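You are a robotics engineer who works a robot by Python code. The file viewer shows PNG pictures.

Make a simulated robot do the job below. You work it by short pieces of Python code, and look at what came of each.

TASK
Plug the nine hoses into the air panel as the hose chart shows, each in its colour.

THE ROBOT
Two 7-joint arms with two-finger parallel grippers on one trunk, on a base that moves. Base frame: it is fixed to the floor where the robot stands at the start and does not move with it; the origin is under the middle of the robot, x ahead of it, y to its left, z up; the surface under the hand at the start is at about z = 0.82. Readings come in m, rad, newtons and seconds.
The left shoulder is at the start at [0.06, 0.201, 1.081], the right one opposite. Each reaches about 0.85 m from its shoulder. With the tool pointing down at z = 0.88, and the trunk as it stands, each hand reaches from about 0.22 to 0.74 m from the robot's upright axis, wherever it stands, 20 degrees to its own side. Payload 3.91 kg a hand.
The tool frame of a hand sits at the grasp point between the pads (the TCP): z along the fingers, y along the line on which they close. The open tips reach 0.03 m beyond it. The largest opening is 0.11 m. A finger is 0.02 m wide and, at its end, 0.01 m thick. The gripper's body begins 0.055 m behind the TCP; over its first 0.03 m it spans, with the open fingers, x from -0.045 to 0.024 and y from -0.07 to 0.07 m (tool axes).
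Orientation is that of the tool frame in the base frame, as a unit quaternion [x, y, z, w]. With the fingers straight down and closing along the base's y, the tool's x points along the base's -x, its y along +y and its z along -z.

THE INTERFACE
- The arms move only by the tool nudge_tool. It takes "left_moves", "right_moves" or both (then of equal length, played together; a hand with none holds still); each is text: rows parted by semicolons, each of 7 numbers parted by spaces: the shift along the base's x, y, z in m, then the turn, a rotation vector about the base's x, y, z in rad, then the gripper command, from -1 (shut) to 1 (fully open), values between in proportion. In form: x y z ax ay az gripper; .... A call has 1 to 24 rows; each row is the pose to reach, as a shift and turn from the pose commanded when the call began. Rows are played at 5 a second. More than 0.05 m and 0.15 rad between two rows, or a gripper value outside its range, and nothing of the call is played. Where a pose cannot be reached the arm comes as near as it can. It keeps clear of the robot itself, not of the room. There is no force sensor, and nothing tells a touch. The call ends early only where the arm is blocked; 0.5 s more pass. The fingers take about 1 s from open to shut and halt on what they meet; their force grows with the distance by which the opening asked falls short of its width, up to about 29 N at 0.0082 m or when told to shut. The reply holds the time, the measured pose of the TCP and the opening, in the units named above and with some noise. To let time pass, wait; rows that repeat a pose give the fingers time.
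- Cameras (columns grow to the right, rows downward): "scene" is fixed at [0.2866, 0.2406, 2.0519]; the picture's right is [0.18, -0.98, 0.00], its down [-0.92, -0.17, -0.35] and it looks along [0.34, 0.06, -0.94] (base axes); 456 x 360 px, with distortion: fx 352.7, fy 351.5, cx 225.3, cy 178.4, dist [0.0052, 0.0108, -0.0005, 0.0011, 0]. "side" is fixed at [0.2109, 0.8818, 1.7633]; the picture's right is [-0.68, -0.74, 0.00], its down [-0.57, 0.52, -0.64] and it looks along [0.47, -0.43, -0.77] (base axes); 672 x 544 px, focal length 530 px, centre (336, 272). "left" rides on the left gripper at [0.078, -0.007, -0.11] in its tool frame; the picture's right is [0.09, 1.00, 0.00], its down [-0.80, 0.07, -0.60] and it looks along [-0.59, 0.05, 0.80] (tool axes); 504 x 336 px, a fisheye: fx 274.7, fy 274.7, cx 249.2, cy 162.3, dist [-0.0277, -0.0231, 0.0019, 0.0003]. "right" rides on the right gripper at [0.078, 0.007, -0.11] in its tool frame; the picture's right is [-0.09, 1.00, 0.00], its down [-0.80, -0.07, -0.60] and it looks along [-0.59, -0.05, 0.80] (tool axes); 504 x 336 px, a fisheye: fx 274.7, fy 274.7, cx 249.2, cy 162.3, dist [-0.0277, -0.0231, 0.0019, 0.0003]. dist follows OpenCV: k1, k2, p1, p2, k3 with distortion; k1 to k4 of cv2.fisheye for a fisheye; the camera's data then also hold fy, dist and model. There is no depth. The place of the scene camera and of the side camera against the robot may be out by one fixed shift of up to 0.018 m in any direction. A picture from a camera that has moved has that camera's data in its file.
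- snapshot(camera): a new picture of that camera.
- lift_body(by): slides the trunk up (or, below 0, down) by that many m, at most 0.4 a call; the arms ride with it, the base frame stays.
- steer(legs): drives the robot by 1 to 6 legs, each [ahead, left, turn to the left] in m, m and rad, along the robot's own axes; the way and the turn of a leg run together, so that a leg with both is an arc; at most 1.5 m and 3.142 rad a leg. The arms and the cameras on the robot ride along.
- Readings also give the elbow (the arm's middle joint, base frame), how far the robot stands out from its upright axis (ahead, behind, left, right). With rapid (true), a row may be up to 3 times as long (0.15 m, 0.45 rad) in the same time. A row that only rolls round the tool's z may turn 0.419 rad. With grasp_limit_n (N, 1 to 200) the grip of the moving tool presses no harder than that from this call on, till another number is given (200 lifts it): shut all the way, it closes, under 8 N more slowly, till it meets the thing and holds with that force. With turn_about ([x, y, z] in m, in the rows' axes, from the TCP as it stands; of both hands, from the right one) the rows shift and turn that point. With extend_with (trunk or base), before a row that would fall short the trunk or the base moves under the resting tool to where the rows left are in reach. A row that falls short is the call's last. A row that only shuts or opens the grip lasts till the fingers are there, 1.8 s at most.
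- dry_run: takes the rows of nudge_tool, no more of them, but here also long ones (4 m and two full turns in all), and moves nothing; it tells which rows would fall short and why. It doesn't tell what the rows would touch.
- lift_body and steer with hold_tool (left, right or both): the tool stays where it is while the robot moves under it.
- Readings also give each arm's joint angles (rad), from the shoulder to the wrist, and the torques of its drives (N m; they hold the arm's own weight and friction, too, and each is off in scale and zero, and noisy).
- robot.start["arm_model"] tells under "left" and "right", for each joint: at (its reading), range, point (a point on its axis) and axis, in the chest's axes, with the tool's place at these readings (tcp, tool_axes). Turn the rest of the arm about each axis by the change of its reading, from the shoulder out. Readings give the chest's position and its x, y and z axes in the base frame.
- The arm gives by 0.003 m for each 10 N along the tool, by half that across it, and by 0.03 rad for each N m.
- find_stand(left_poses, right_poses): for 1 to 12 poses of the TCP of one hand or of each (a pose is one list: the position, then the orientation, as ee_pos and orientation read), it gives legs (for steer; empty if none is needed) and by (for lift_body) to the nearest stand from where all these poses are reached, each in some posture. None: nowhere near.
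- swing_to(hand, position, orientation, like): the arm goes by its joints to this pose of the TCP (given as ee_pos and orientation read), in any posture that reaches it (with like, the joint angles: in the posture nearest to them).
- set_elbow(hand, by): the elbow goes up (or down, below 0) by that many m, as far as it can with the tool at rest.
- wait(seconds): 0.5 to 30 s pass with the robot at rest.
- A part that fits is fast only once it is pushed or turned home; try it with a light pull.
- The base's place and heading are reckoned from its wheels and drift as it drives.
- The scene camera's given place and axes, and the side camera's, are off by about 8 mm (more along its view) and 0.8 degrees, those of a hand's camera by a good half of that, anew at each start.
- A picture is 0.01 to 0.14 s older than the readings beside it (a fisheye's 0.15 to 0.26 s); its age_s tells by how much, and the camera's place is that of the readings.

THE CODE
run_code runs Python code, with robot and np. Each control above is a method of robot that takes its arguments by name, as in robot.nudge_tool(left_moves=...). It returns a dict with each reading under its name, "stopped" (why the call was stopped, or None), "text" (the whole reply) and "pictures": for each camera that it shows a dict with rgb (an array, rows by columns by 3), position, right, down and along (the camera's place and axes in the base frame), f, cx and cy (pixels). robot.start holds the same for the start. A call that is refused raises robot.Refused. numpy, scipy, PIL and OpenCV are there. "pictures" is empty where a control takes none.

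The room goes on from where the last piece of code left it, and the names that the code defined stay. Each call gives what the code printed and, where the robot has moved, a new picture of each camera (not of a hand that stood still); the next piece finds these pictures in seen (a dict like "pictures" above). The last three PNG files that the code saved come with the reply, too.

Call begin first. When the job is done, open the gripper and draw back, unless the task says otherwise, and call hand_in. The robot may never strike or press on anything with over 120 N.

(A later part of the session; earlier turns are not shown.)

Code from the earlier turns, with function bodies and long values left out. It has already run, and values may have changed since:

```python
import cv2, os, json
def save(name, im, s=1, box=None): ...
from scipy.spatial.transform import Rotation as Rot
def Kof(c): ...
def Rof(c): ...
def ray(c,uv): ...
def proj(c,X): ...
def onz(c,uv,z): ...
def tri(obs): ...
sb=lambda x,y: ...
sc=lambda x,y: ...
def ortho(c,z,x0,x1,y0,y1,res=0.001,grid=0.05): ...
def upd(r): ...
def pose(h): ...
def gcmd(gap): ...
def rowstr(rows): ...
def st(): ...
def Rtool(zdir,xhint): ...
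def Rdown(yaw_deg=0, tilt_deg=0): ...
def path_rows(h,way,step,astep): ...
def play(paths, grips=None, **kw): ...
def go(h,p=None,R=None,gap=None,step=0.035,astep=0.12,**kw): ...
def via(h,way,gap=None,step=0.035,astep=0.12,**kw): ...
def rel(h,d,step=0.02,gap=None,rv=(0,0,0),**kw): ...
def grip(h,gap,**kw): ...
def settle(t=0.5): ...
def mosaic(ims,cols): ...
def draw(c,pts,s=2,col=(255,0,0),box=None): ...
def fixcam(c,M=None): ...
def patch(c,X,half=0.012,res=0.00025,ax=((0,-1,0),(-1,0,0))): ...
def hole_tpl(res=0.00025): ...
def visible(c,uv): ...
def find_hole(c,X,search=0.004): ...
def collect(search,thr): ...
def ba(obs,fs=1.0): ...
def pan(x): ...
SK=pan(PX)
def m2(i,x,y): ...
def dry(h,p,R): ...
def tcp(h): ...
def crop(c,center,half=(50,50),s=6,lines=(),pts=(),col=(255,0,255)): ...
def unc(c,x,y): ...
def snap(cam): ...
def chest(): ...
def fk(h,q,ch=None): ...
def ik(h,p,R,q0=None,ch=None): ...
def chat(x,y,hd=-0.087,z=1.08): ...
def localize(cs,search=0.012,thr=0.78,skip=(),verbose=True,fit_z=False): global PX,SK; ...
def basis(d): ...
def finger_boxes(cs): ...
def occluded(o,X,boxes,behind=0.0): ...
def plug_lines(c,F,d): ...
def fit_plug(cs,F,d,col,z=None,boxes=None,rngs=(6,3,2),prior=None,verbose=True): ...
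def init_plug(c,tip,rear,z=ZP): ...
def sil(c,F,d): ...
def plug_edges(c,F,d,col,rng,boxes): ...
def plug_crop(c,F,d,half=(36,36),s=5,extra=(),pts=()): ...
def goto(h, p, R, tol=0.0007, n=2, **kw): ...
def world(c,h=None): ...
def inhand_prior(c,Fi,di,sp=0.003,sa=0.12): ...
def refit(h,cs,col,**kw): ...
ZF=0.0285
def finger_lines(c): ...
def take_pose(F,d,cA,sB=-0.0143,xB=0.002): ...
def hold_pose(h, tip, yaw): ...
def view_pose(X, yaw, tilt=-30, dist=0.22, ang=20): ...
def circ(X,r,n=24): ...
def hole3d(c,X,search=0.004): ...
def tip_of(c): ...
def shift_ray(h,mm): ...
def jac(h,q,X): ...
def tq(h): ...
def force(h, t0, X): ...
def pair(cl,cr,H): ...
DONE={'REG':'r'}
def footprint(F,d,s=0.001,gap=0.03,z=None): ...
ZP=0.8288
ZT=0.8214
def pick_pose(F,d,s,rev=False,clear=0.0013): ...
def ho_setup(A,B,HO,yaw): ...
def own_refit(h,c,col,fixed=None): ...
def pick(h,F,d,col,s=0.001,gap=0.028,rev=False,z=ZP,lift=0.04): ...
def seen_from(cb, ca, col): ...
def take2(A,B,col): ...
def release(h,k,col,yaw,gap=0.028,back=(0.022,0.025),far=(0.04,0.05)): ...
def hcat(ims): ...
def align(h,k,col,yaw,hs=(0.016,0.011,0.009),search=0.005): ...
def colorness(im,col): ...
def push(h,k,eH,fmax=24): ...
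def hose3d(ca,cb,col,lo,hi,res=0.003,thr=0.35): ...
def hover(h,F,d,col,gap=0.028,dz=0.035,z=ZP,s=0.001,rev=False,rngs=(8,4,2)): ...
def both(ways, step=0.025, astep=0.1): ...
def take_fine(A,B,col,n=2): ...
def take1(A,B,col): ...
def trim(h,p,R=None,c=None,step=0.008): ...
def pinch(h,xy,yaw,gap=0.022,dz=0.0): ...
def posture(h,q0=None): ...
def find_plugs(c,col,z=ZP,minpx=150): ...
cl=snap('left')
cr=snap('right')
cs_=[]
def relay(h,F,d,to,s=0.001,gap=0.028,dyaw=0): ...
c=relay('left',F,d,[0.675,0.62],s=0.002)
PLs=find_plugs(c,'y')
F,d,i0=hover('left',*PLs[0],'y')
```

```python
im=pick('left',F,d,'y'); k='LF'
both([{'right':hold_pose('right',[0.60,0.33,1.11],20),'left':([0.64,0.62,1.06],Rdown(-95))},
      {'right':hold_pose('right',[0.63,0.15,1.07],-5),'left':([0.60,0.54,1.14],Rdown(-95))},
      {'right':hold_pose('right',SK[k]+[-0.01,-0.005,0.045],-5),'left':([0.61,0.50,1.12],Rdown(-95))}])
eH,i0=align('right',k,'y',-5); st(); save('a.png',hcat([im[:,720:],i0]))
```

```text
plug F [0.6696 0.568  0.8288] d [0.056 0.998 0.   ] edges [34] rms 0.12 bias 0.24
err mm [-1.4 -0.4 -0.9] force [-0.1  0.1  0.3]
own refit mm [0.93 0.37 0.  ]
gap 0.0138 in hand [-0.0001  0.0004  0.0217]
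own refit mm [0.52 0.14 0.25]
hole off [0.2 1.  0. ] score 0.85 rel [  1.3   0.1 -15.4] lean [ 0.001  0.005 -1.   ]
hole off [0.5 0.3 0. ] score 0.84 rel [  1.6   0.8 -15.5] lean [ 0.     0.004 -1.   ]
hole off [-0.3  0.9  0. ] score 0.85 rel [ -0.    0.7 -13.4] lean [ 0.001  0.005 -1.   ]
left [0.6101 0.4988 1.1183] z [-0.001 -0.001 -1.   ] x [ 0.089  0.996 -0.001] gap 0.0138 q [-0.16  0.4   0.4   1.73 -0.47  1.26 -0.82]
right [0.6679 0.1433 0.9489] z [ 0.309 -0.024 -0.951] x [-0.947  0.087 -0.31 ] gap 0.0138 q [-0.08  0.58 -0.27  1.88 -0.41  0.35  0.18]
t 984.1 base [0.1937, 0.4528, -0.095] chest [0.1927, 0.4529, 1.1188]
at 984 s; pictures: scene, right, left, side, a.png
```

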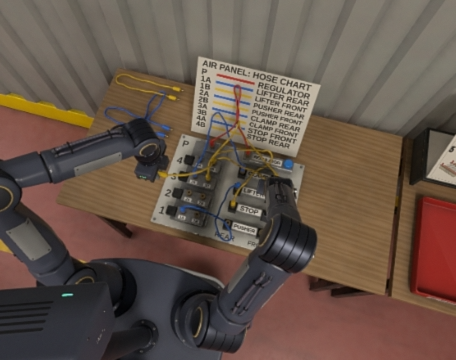

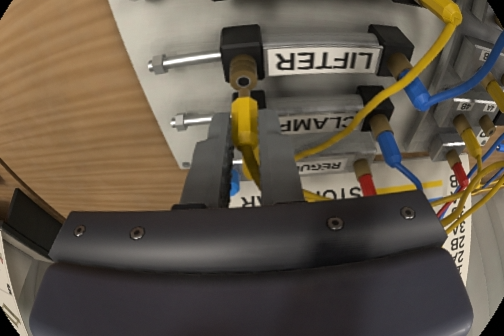

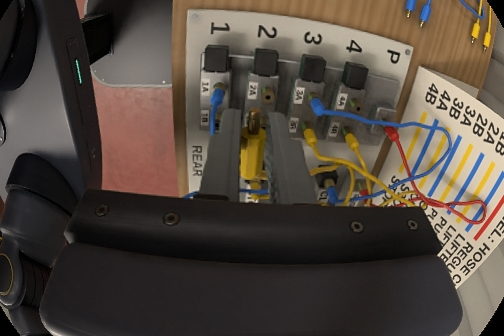

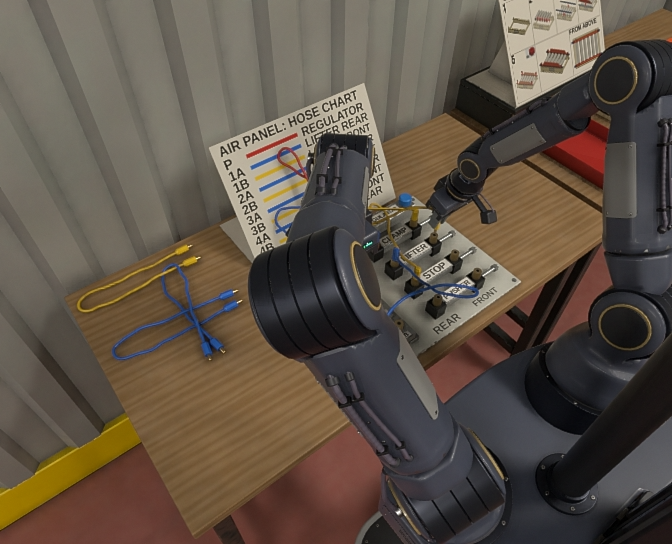

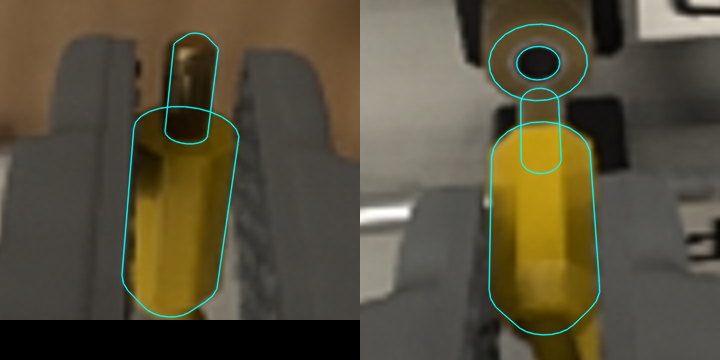

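```python
st()
print(k, eH)
ok,i1=push('right',k,eH)
print(ok)
save('a.png',i1,1)
```

```text
left [0.6101 0.4988 1.1183] z [-0.001 -0.001 -1.   ] x [ 0.089  0.996 -0.001] gap 0.0138 q [-0.16  0.4   0.4   1.73 -0.47  1.26 -0.82]
right [0.6679 0.1433 0.9489] z [ 0.309 -0.024 -0.951] x [-0.947  0.087 -0.31 ] gap 0.0138 q [-0.08  0.58 -0.27  1.88 -0.41  0.35  0.18]
t 984.1 base [0.1937, 0.4528, -0.095] chest [0.1927, 0.4529, 1.1188]
LF (array([-0.0007,  0.0002, -0.008 ]), array([0.6746, 0.1428, 0.8829]))
-4:-2.6/-0N -8:-6.2/-4N -14:-11.7/-7N -17:-12.8/-10N -20:-15.4/-10N -23:-16.9/-15N -26:-17.0/-25N lateral [2.3 1.7]
eased [-2.7 -0.  -3.3] seat depth -17.0 OK
True
at 989 s; pictures: scene, right, side, a.png
```

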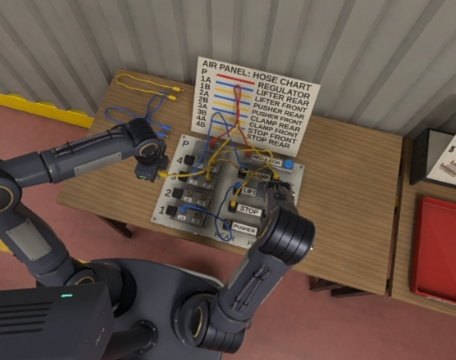

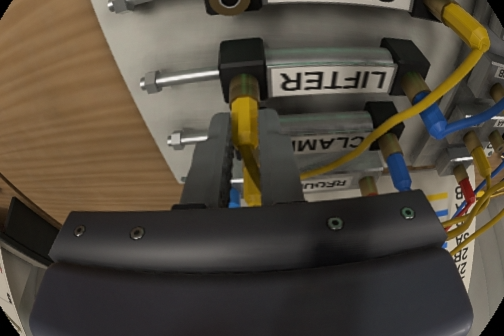

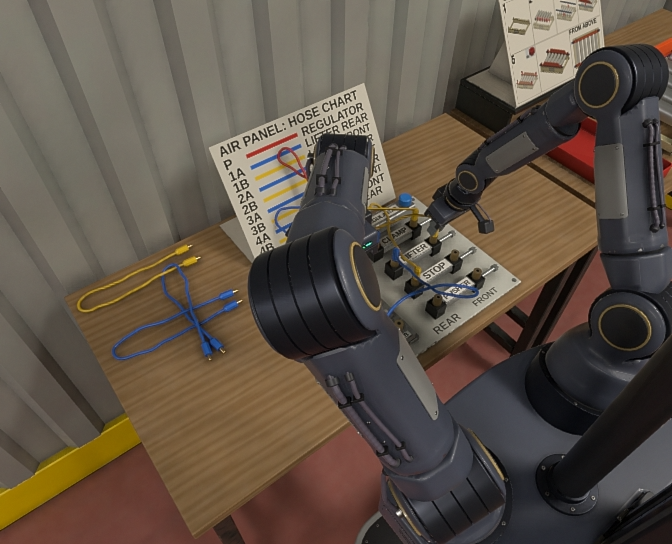

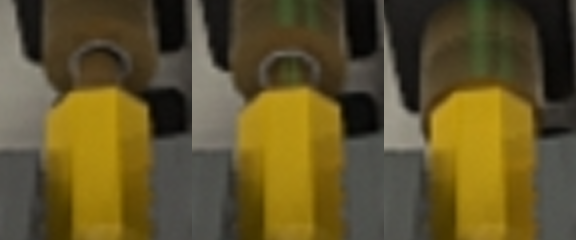

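```python
r=release('right',k,'y',-5)
go('right',[0.56,0.22,1.12],Rdown(-20,10)); posture('right')
st()
import inspect
print(DONE)
```

```text
left [0.6084 0.4991 1.1189] z [-0.001 -0.001 -1.   ] x [ 0.089  0.996 -0.001] gap 0.0138 q [-0.16  0.4   0.4   1.73 -0.47  1.26 -0.82]
right [0.5597 0.2204 1.1208] z [-0.159  0.064 -0.985] x [-0.927  0.335  0.171] gap 0.029 q [-0.39  0.26 -0.26  1.76 -0.21  1.34  0.49]
t 994.7 base [0.1937, 0.4528, -0.095] chest [0.1937, 0.4515, 1.1192]
{'REG': 'r', 'P': 'r', '4B': 'y', 'SR': 'y', '3A': 'b', 'CR': 'b', '3B': 'y', 'CF': 'y', 'LR': 'b', '1A': 'b', 'LF': 'y'}
at 995 s; pictures: scene, right, side
```

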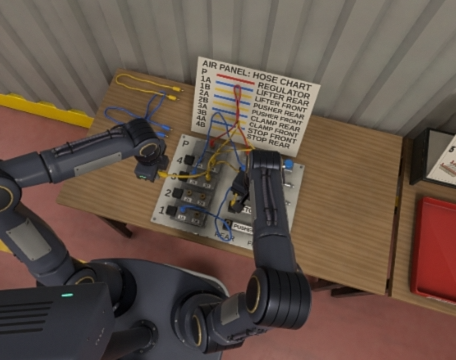

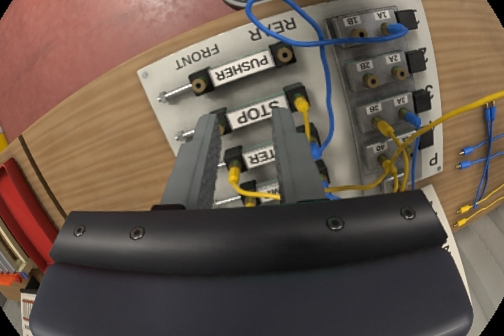

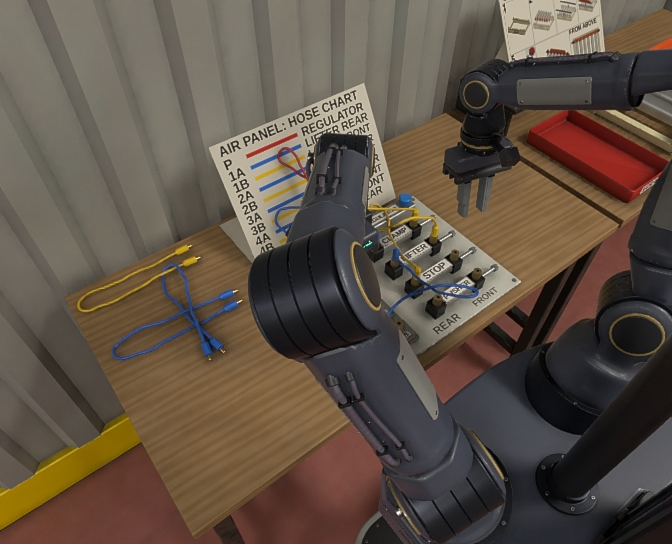

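```python
HO=np.array([0.60,0.50,1.10])
im=ho_setup('left','right',HO,-95)
save('a.png',im); st()
```

```text
left [0.6004 0.5004 1.1239] z [-0.001 -0.001 -1.   ] x [ 0.089  0.996 -0.001] gap 0.0138 q [-0.17  0.38  0.4   1.75 -0.46  1.27 -0.82]
right [0.5907 0.372  1.1329] z [ 0.082  0.949 -0.305] x [0.029 0.303 0.952] gap 0.0318 q [-0.14  0.4  -0.19  1.99  1.11  1.19  0.83]
t 999.3 base [0.1937, 0.4528, -0.095] chest [0.1937, 0.4515, 1.1192]
at 999 s; pictures: scene, right, left, side, a.png
```

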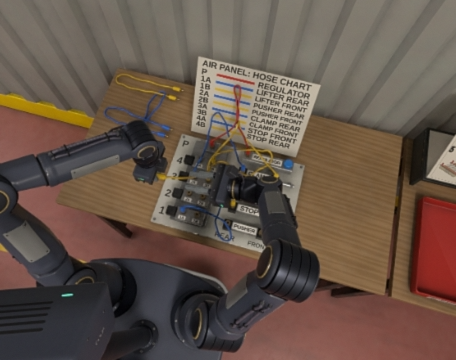

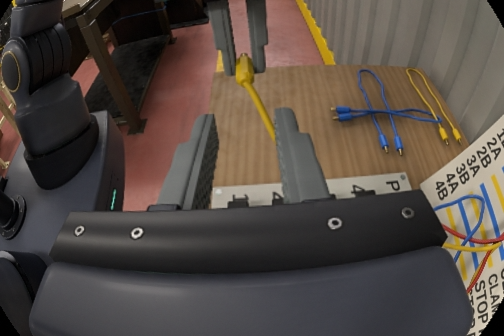

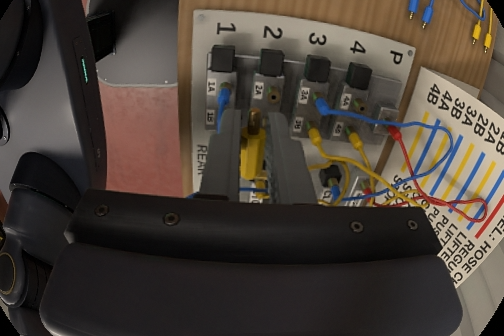

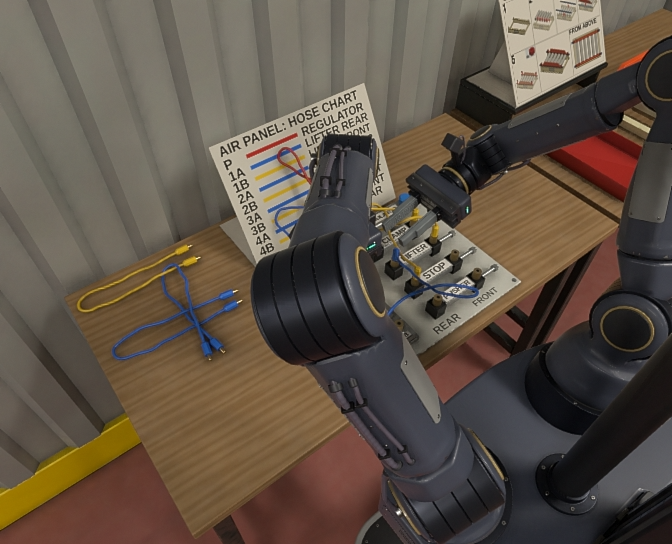

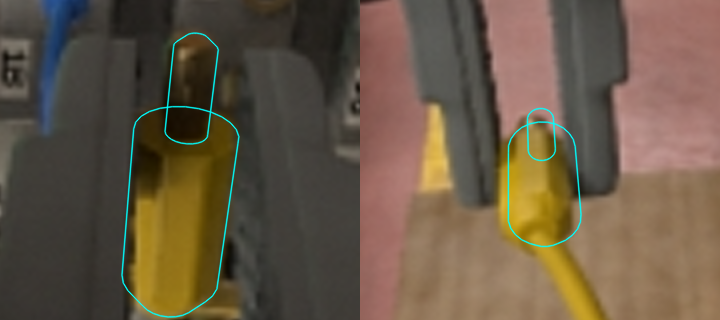

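```python
im=take1('left','right','y'); save('a.png',im)
```

```text
seen shift mm [-0.  -1.5  1.4]
B off mm [-0.2 -1.8  3.7]
seen shift mm [-0.  -2.4  1. ]
B off mm [ 0.5 -0.2  0.5]
in B [ 7.1537  0.     43.3667]
at 1004 s; pictures: scene, right, side, a.png
```

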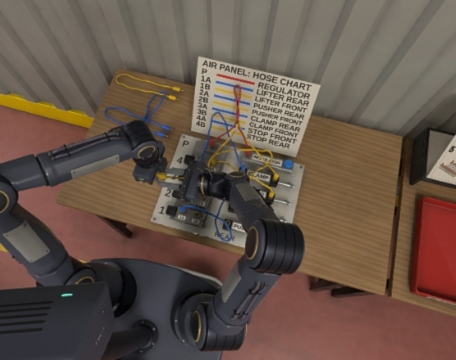

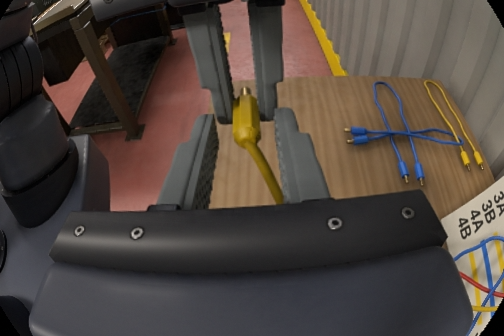

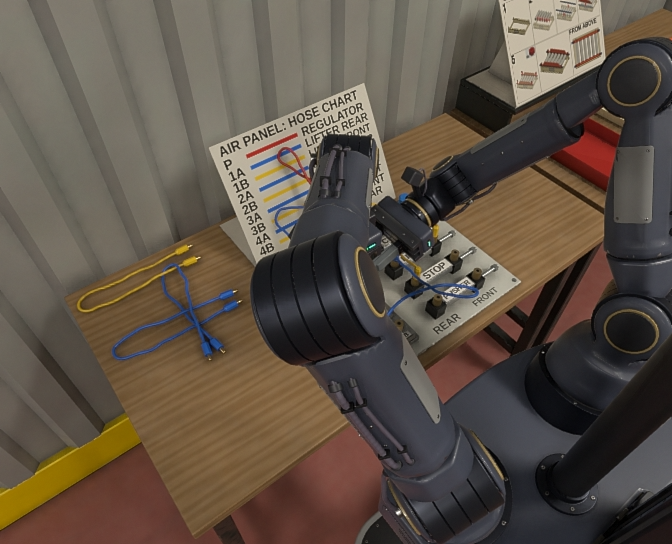

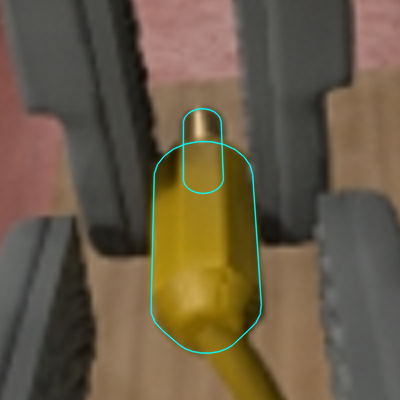

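```python
im=take2('left','right','y'); save('a.png',im)
go('left',[0.60,0.70,1.15],Rdown(-60)); 
k='1B'
p,R=hold_pose('right',SK[k]+[0,0,0.13],-30)
dry('right',p,R)
go('right',p,R,step=0.025); settle()
st()
```

```text
gap 0.0137
own refit mm [ 0.11 -0.84  0.  ]
(array([ 0.0073, -0.0008,  0.0434]), array([0.3058, 0.    , 0.9521]))
every row is in reach
left [0.6001 0.6983 1.1487] z [-0.003 -0.001 -1.   ] x [-0.5    0.866  0.001] gap 0.0699 q [ 0.16  0.07  0.18  1.78 -0.38  1.31 -0.83]
right [0.5544 0.3883 1.0698] z [ 0.266 -0.145 -0.953] x [-0.823  0.48  -0.303] gap 0.0137 q [-1.18  0.48 -0.53  2.01 -0.42  0.83  1.38]
t 1015.4 base [0.1937, 0.4528, -0.095] chest [0.1924, 0.4544, 1.1201]
at 1015 s; pictures: scene, right, left, side, a.png
```

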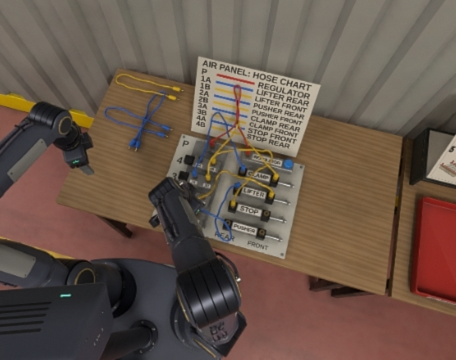

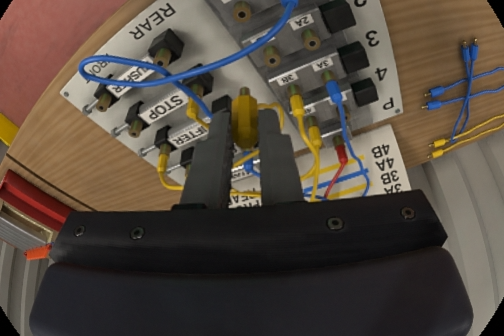

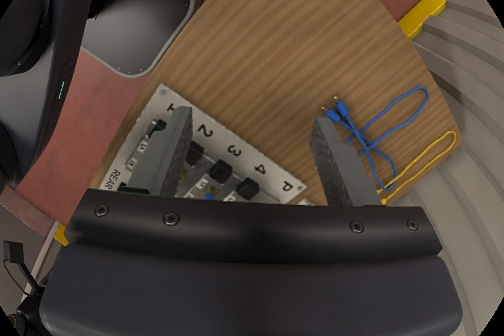

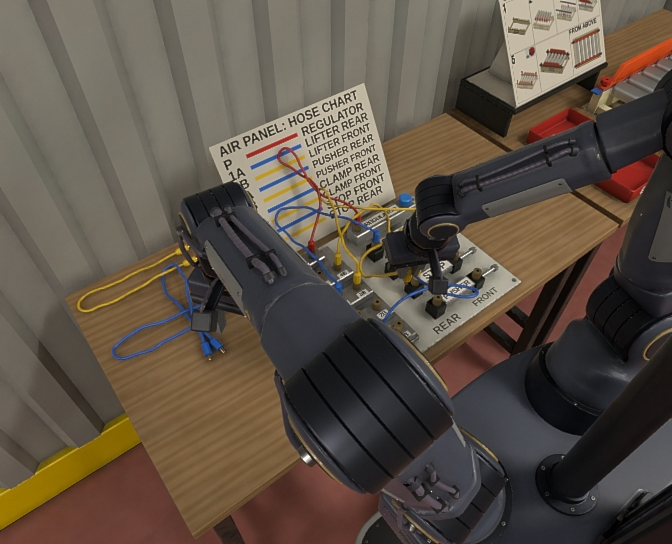

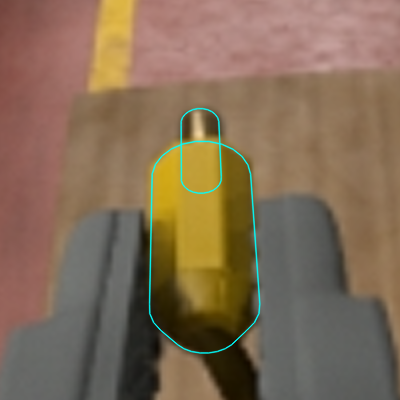

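```python
go('right',*hold_pose('right',SK[k]+[-0.012,0,0.05],-8),step=0.02)
go('right',*hold_pose('right',SK[k]+[-0.008,0,0.022],-8),step=0.012); settle()
c=snap('right'); save('a.png',plug_crop(c,*world(c),(70,70),4,[circ(SK[k],0.008)]))
st()
```

```text
left [0.5999 0.6982 1.1488] z [-0.003 -0.001 -1.   ] x [-0.5    0.866  0.001] gap 0.0699 q [ 0.16  0.07  0.18  1.78 -0.38  1.31 -0.83]
right [0.5475 0.3848 0.9624] z [ 0.304 -0.041 -0.952] x [-0.942  0.133 -0.307] gap 0.0137 q [-1.05  0.69 -0.49  2.21 -0.57  0.31  1.2 ]
t 1018.3 base [0.1937, 0.4528, -0.095] chest [0.1924, 0.4543, 1.1201]
at 1018 s; pictures: scene, right, side, a.png
```

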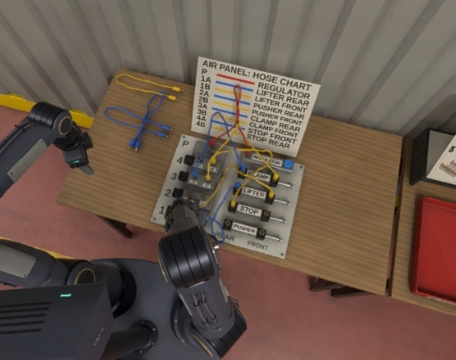

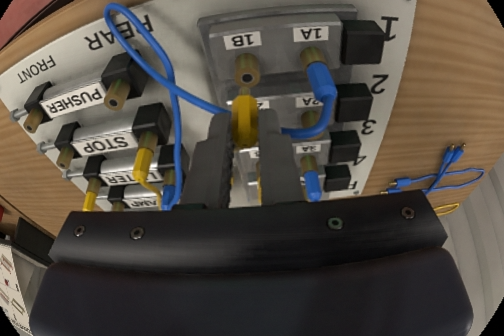

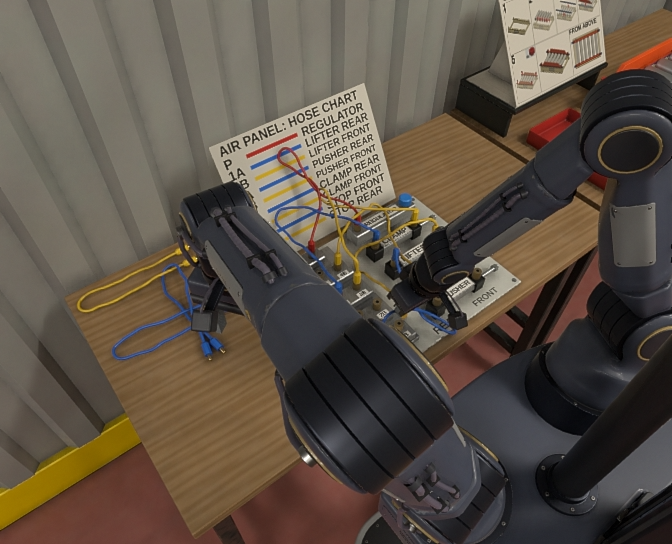

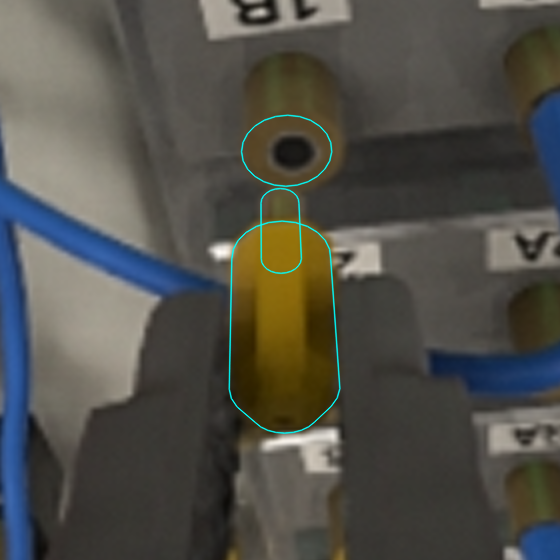

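```python
eH,i0=align('right',k,'y',-8)
print(eH)
if eH is not None:
    ok,i1=push('right',k,eH); save('b.png',i1)
save('a.png',i0)
```

```text
own refit mm [-0.05  0.25 -0.01]
hole off [-0.8  0.8  0. ] score 0.85 rel [ -1.3   0.2 -15. ] lean [ 0.003  0.001 -1.   ]
hole off [-0.4 -0.   0. ] score 0.83 rel [ -0.8  -0.6 -16.2] lean [ 0.002  0.002 -1.   ]
hole off [1.  0.3 0. ] score 0.83 rel [  0.2  -0.5 -17.3] lean [ 0.003  0.003 -1.   ]
(array([ 0.0006, -0.0002, -0.0099]), array([0.5609, 0.3843, 0.8829]))
-4:-3.9/-3N -8:-7.4/-4N -14:-10.6/-13N -17:-14.2/-11N -20:-14.7/-20N -23:-14.3/-26N lateral [0.  3.8]
eased [-1.4  0.3  2. ] seat depth -14.5 OK
at 1027 s; pictures: scene, right, side, b.png, a.png
```

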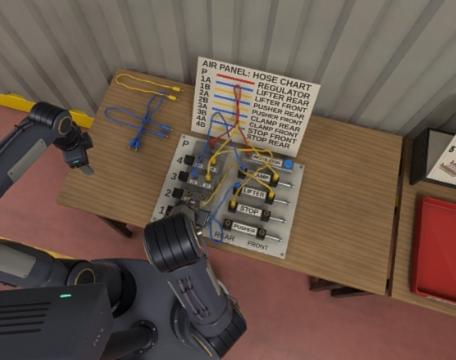

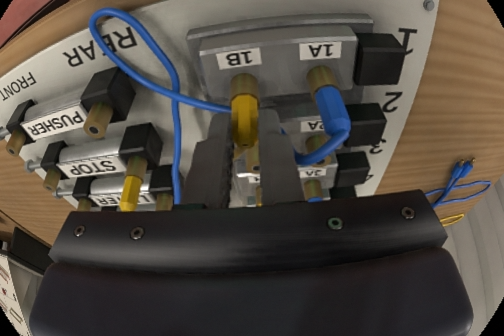

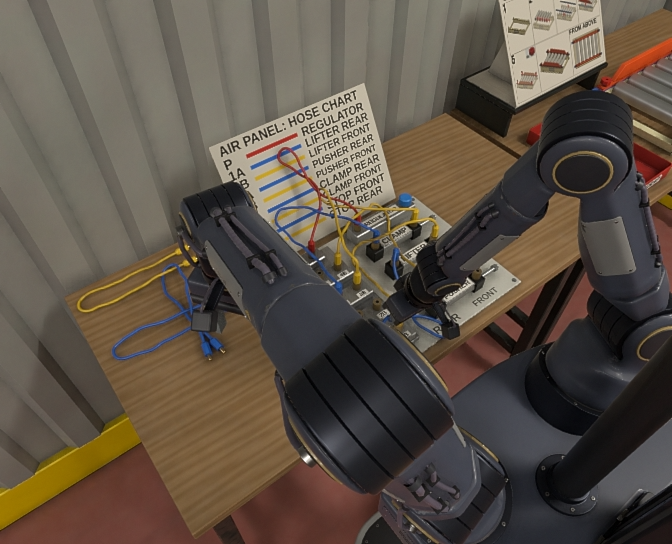

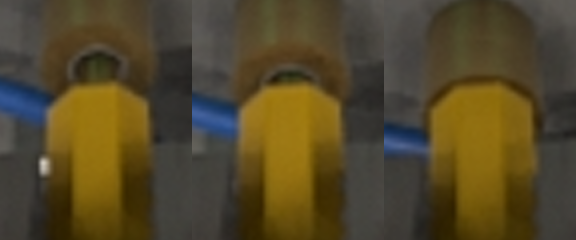

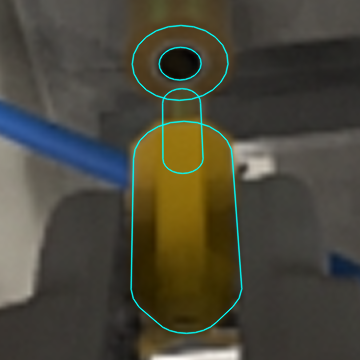

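```python
r=release('right',k,'y',-8); save('b.png',r)
rel('right',[0,0,0.08])
go('right',[0.56,0.22,1.14],Rdown(-20,15)); posture('right')
go('left',[0.72,0.72,1.10],Rdown(0,-10)); posture('left'); settle()
cl=snap('left'); cr=snap('right')
save('a.png',cr['rgb'],2)
st()
```

```text
posture right [-0.072, 0.291, 0.122, 1.667, -0.255, 1.503, 0.555]
left [0.7205 0.7228 1.0998] z [ 0.177  0.    -0.984] x [-0.984 -0.002 -0.177] gap 0.0699 q [ 0.12  0.34  0.02  1.59 -0.41  1.02  0.14]
right [0.5599 0.2185 1.1391] z [-0.244  0.088 -0.966] x [-0.906  0.334  0.259] gap 0.0288 q [-0.07  0.29  0.12  1.67 -0.25  1.5   0.56]
t 1038.2 base [0.1937, 0.4528, -0.095] chest [0.1935, 0.4524, 1.1203]
at 1038 s; pictures: scene, right, left, side, b.png, a.png
```

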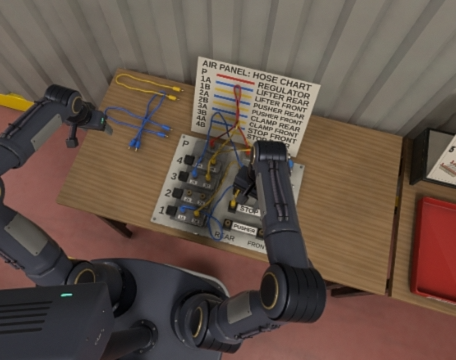

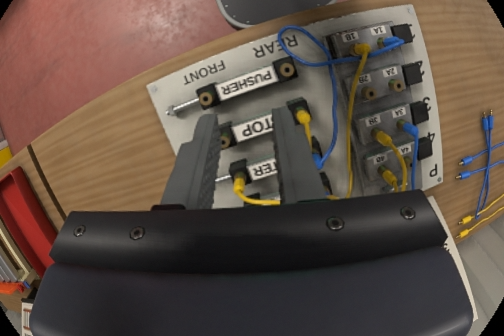

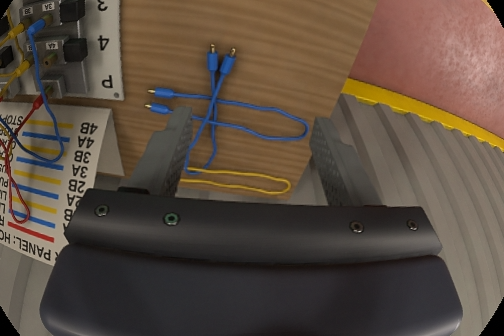

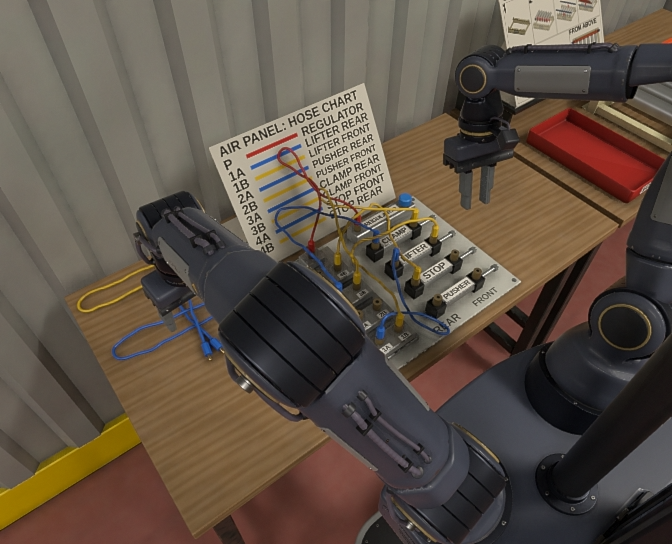

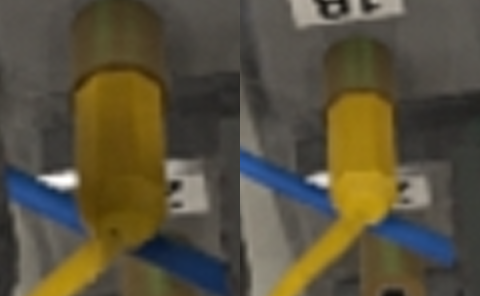

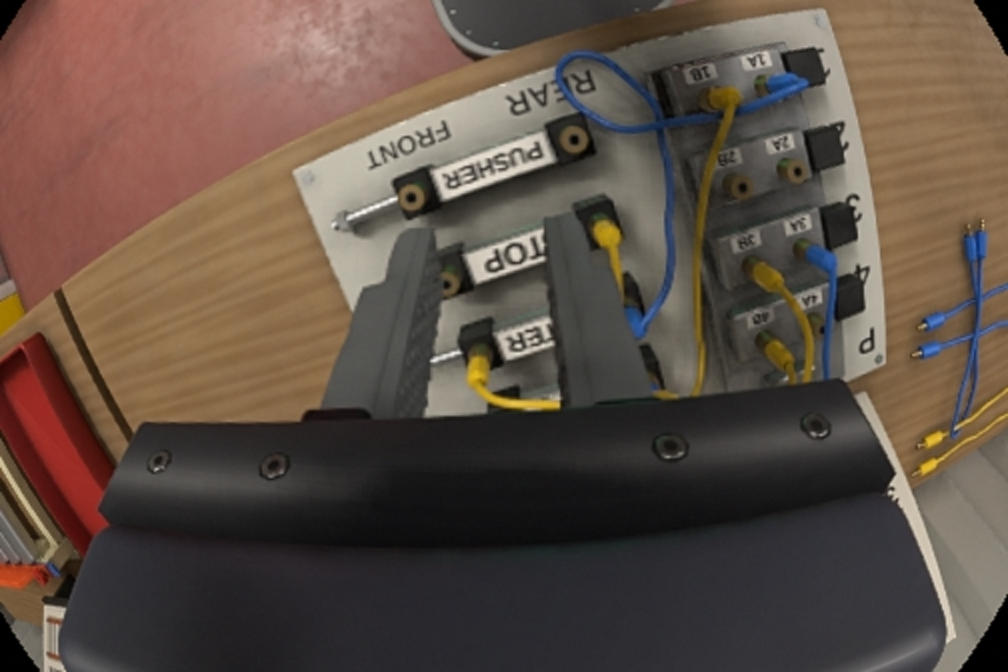

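```python
dry('left',[0.84,0.70,0.98],Rdown(0,-35))
go('left',[0.84,0.70,0.98],Rdown(0,-35),gap=0.11); settle()
cl=snap('left')
save('a.png',ortho(cl,0.825,0.74,1.14,0.5,0.9,0.0005))
st()
```

```text
every row is in reach
left [0.84   0.6976 0.9777] z [ 0.571  0.    -0.821] x [-0.821  0.    -0.571] gap 0.1098 q [ 0.07  0.69 -0.15  1.59 -0.67  0.24  0.44]
right [0.5603 0.2193 1.138 ] z [-0.246  0.088 -0.965] x [-0.906  0.334  0.261] gap 0.0288 q [-0.08  0.29  0.12  1.67 -0.25  1.5   0.56]
t 1040.2 base [0.1937, 0.4528, -0.095] chest [0.1928, 0.4514, 1.1183]
at 1040 s; pictures: scene, left, side, a.png
```

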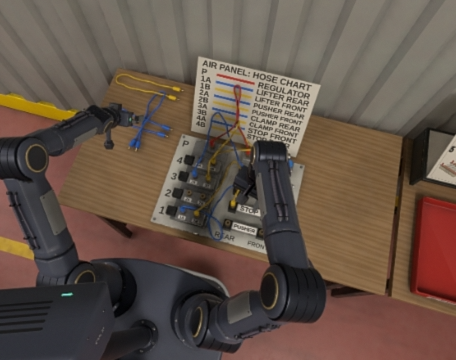

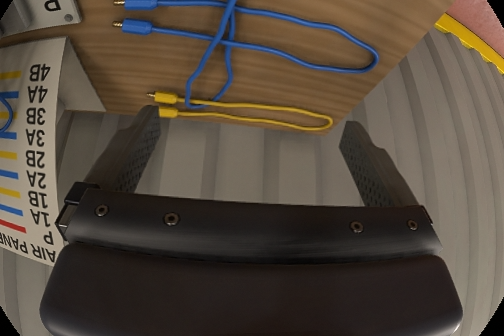

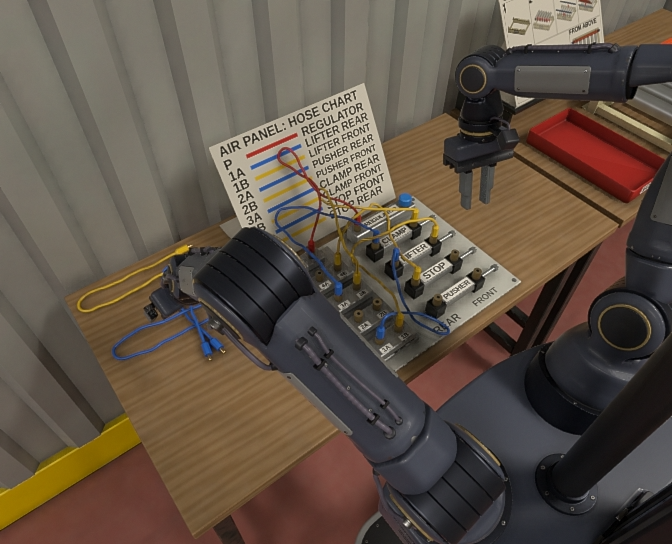

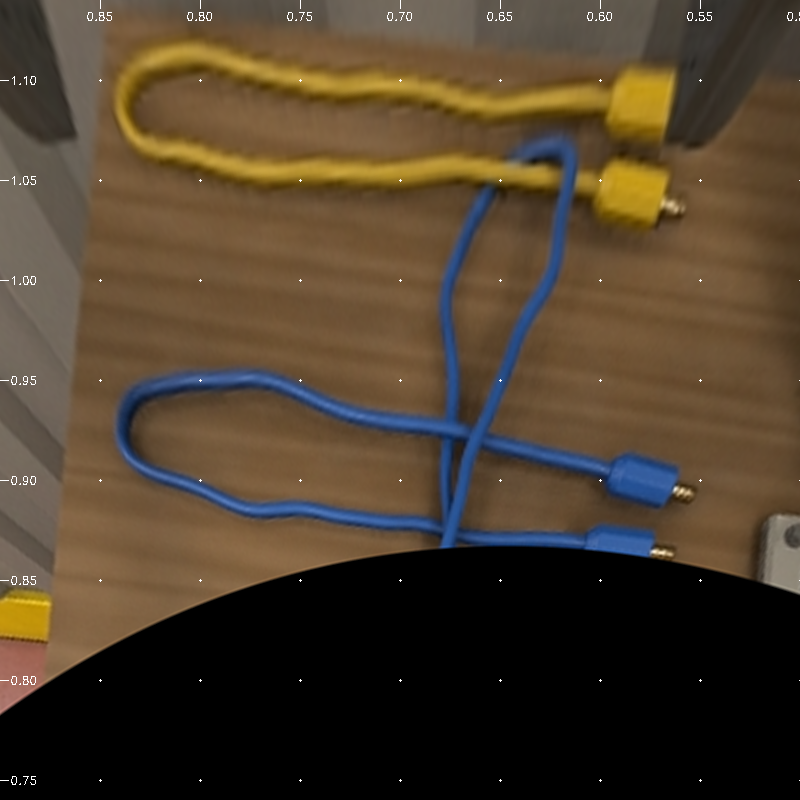

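```python
def tip_pose(xy,yaw,tilt,clear=0.001):
    R=Rdown(yaw,tilt); t=np.radians(abs(tilt))
    tip=np.array([xy[0],xy[1],ZT+clear+0.008*np.sin(t)])
    return tip-R.apply([0,0,ZF]),R
p,R=tip_pose((0.925,0.838),5,-18)
dry('left',p,R)
go('left',p+[0,0,0.04],R,gap=0.03); grip('left',0.03); settle()
cl=snap('left')
X=np.array([0.925,0.838,ZT])
save('a.png',crop(cl,proj(cl,X),(90,70),4,footprint(X,Rdown(5).apply([1,0,0]),0,0.03),col=(0,255,255)))
save('b.png',ortho(cl,0.825,0.76,1.0,0.66,0.9,0.0005))
st()
```

```text
every row is in reach
left [0.9151 0.8367 0.8927] z [ 0.307  0.024 -0.951] x [-0.947 -0.085 -0.308] gap 0.0306 q [ 0.44  1.14  0.15  0.71 -0.48  0.88 -0.05]
right [0.561  0.219  1.1383] z [-0.244  0.088 -0.966] x [-0.906  0.334  0.259] gap 0.0288 q [-0.08  0.29  0.12  1.67 -0.25  1.5   0.56]
t 1043.6 base [0.1937, 0.4528, -0.095] chest [0.1943, 0.4528, 1.1194]
at 1044 s; pictures: scene, left, side, a.png, b.png
```

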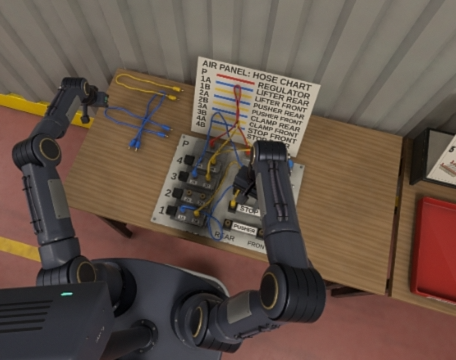

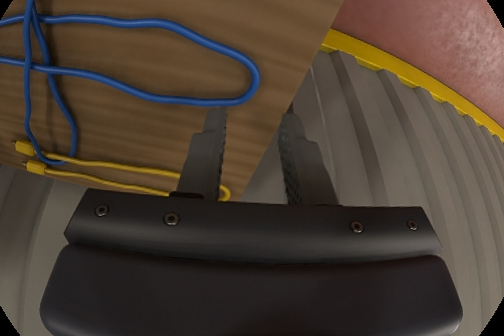

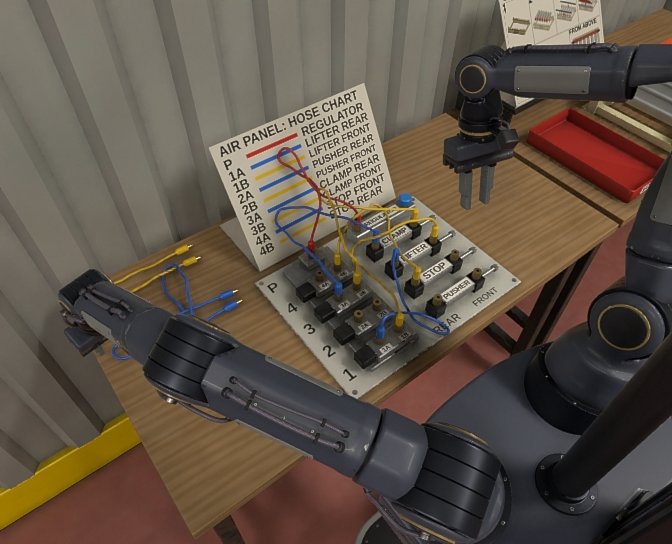

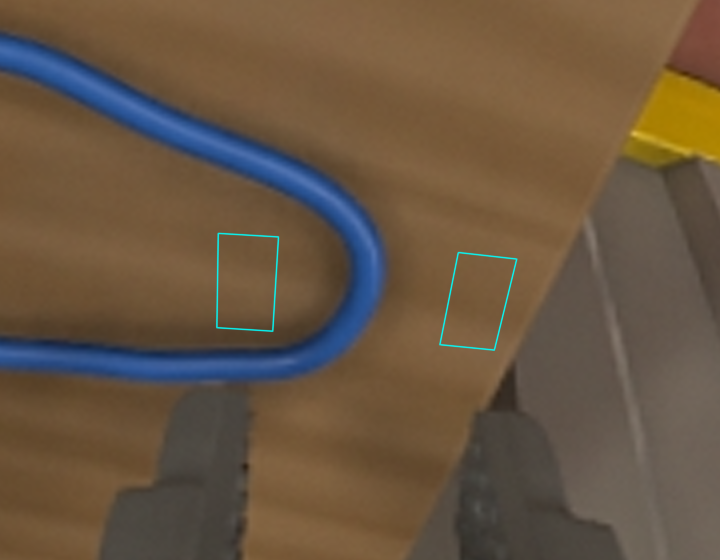

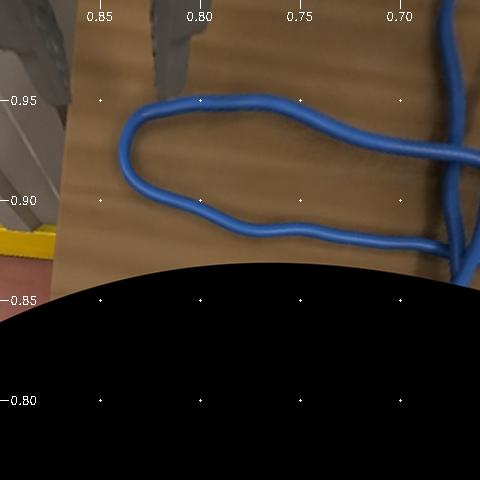

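```python
p,R=tip_pose((0.926,0.838),5,-18)
t0=tq('left'); c=trim('left',p+[0,0,0.012],R); c=trim('left',p,R,c,step=0.006)
print(c['Tp']-p,force('left',t0,p).round(1),'gap',grip('left',0.001))
rel('left',[-0.01,0,0.05],step=0.012)
go('left',[0.86,0.82,1.0],Rdown(5,-10),step=0.015); settle()
st()
```

```text
[0.0012 0.0001 0.0006] [-0.1  0.   0.2] gap 0.005
left [0.8603 0.8218 0.999 ] z [ 0.177  0.01  -0.984] x [-0.98  -0.085 -0.177] gap 0.0049 q [ 0.4   0.87  0.16  0.91 -0.46  1.11 -0.01]
right [0.561  0.2189 1.1383] z [-0.244  0.088 -0.966] x [-0.906  0.334  0.259] gap 0.0288 q [-0.08  0.29  0.12  1.67 -0.25  1.51  0.56]
t 1052.8 base [0.1937, 0.4528, -0.095] chest [0.1942, 0.4528, 1.1191]
at 1053 s; pictures: scene, left, side
```

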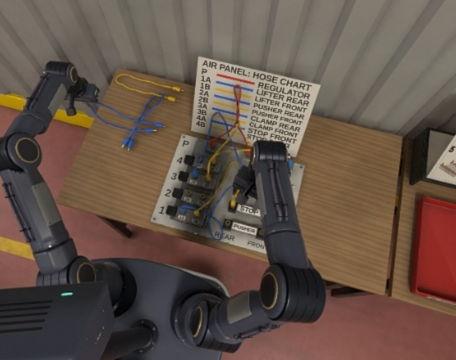

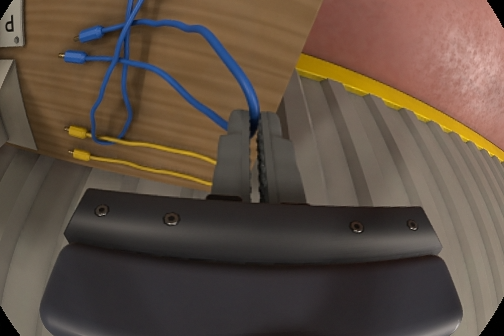

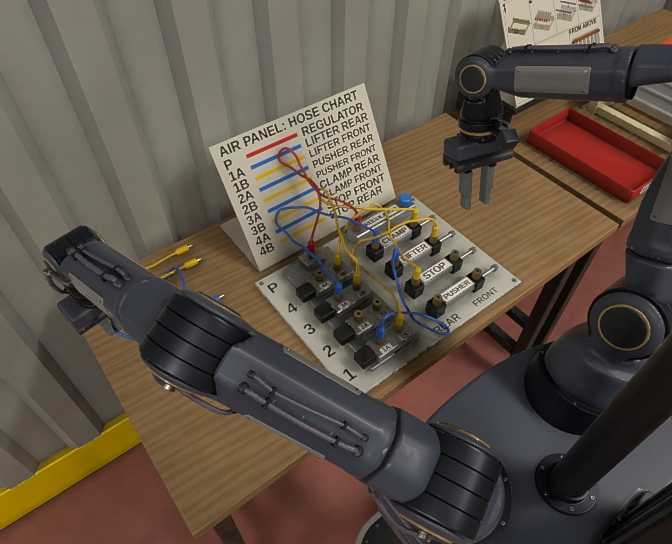

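```python
go('left',[0.79,0.79,1.08],Rdown(5,0),step=0.012); settle()
c1=snap('left'); save('a.png',c1['rgb'],1.5)
go('left',[0.74,0.76,1.15],Rdown(5,5),step=0.012); settle()
st()
```

```text
left [0.7408 0.7598 1.1508] z [-0.086 -0.004 -0.996] x [-0.992 -0.088  0.086] gap 0.0049 q [ 0.23  0.52  0.15  1.11 -0.42  1.57  0.11]
right [0.561  0.2188 1.1382] z [-0.246  0.088 -0.965] x [-0.906  0.334  0.261] gap 0.0288 q [-0.08  0.29  0.12  1.66 -0.25  1.51  0.56]
t 1058.5 base [0.1937, 0.4528, -0.095] chest [0.1938, 0.4526, 1.1191]
at 1059 s; pictures: scene, left, side, a.png
```

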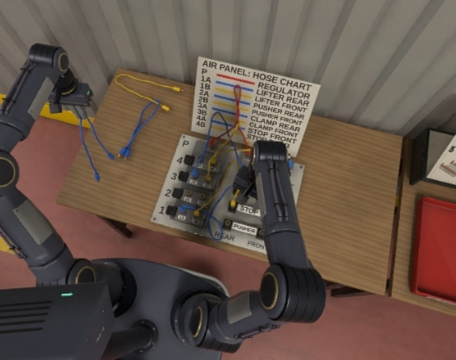

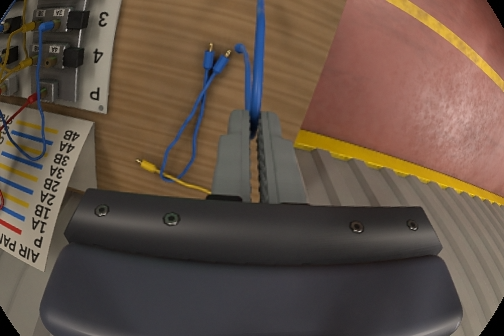

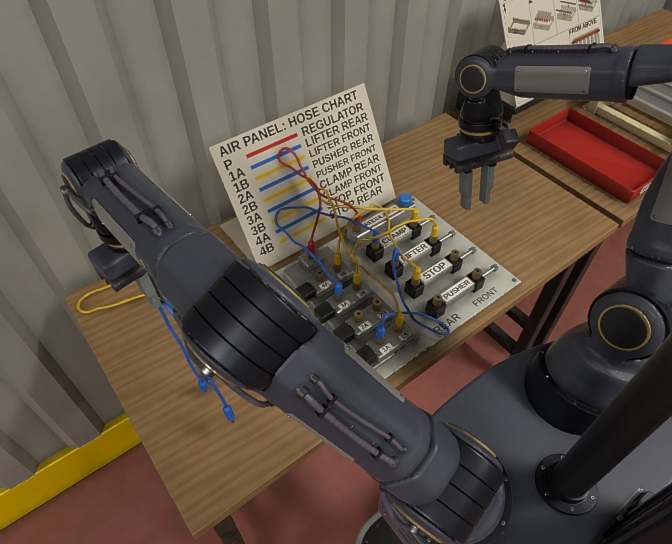

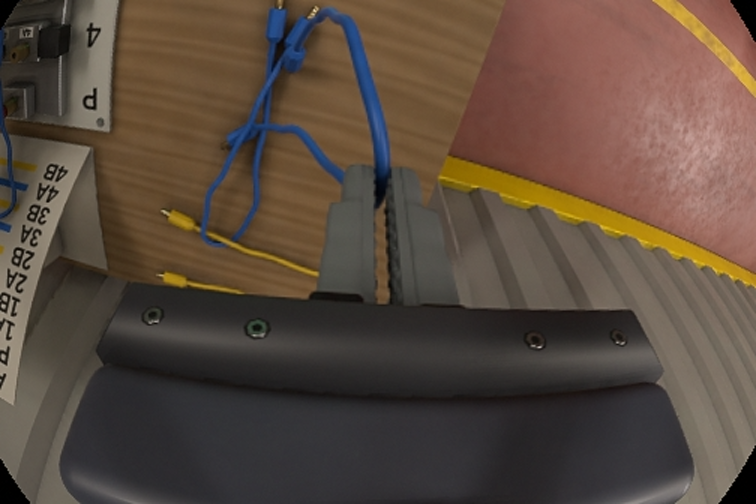

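```python
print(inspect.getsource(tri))
cs=snap('scene'); cd=snap('side')
for a,b in (((97,177),(229,413)),((111,157),(203,384))):
    print(tri([cs,cd],[a,b]))
```

```text
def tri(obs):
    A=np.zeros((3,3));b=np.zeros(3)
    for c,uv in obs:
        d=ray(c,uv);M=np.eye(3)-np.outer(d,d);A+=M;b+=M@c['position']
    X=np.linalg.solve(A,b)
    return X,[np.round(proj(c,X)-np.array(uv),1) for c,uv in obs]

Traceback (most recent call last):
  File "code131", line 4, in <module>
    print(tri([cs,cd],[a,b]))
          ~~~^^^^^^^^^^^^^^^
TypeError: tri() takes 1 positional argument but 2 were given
at 1060 s; pictures: none, as the robot has not moved
```

```python
for a,b in (((97,177),(229,413)),((111,157),(203,384))):
    print(tri([(cs,a),(cd,b)]))
```

```text
(array([0.6223, 0.7497, 0.9012]), [array([0.1, 0.4]), array([-0.7, -0.5])])
(array([0.7247, 0.7435, 0.855 ]), [array([-0.1, -0.3]), array([0.5, 0.3])])
at 1060 s; pictures: none, as the robot has not moved
```

```python
go('left',[0.72,0.77,1.175],Rdown(0,-5),step=0.015)
go('left',[0.665,0.79,1.175],Rdown(0,-12),step=0.012); settle(1.0)
cs=snap('scene'); cd=snap('side')
save('a.png',np.hstack([cv2.resize(cs['rgb'][80:230,30:180],(600,600),interpolation=cv2.INTER_CUBIC),cv2.resize(cd['rgb'][280:530,90:340],(600,600),interpolation=cv2.INTER_CUBIC)]))
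```

```text
at 1065 s; pictures: scene, left, side, a.png
```

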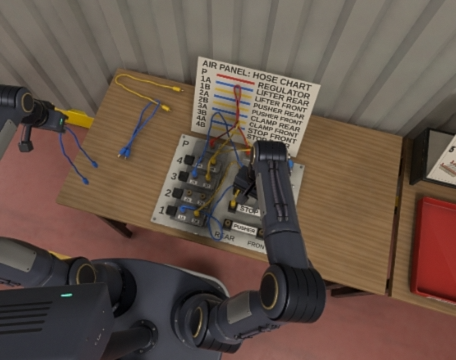

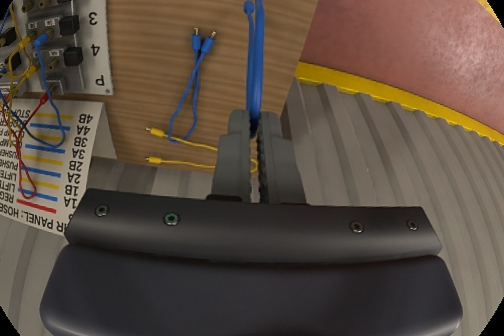

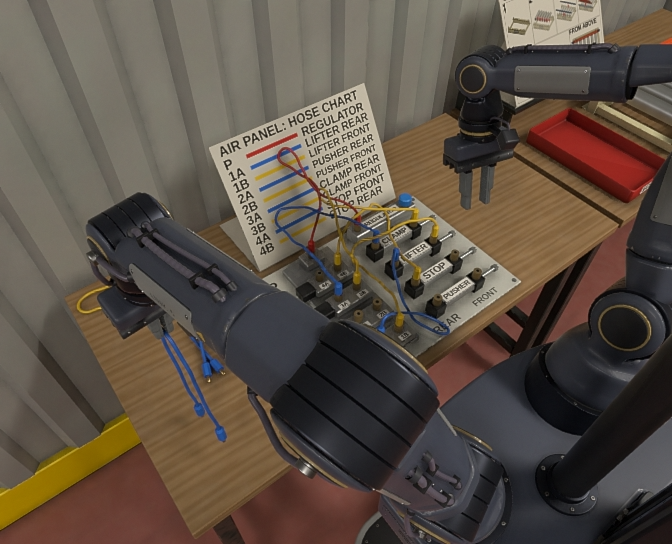

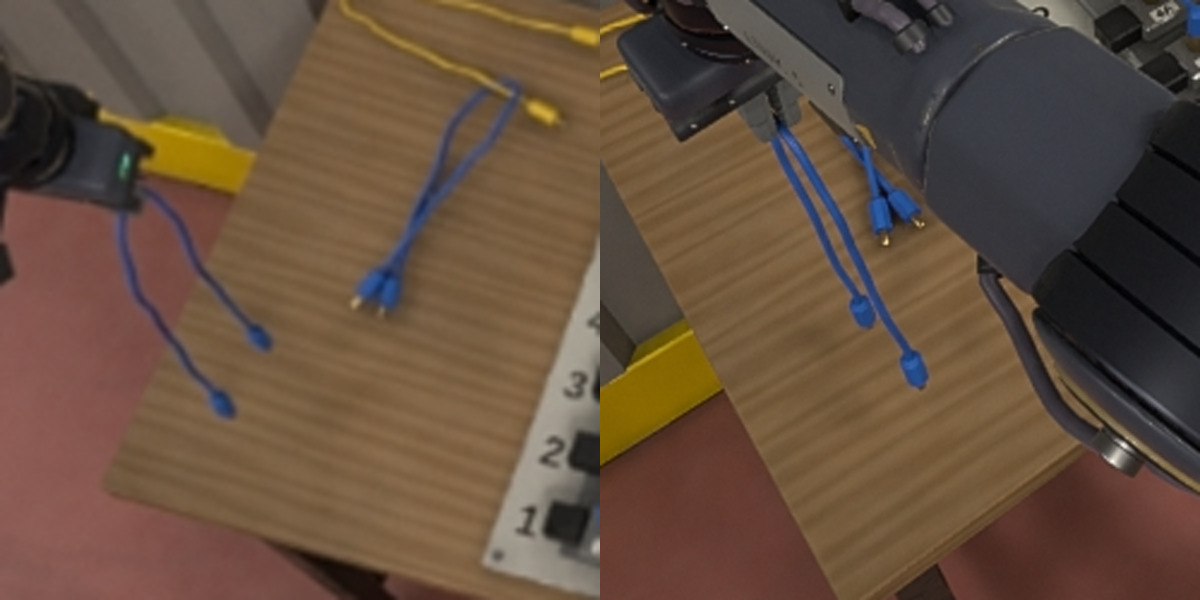

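```python
R=Rdown(0,-12)
via('left',[([0.68,0.81,1.15],R),([0.68,0.80,1.11],R),([0.68,0.76,1.07],R),([0.68,0.69,1.02],R),([0.68,0.63,0.95],R),([0.68,0.595,0.88],R)],step=0.015); settle()
cl=snap('left'); save('a.png',cl['rgb'],1.5)
```

```text
at 1072 s; pictures: scene, left, side, a.png
```

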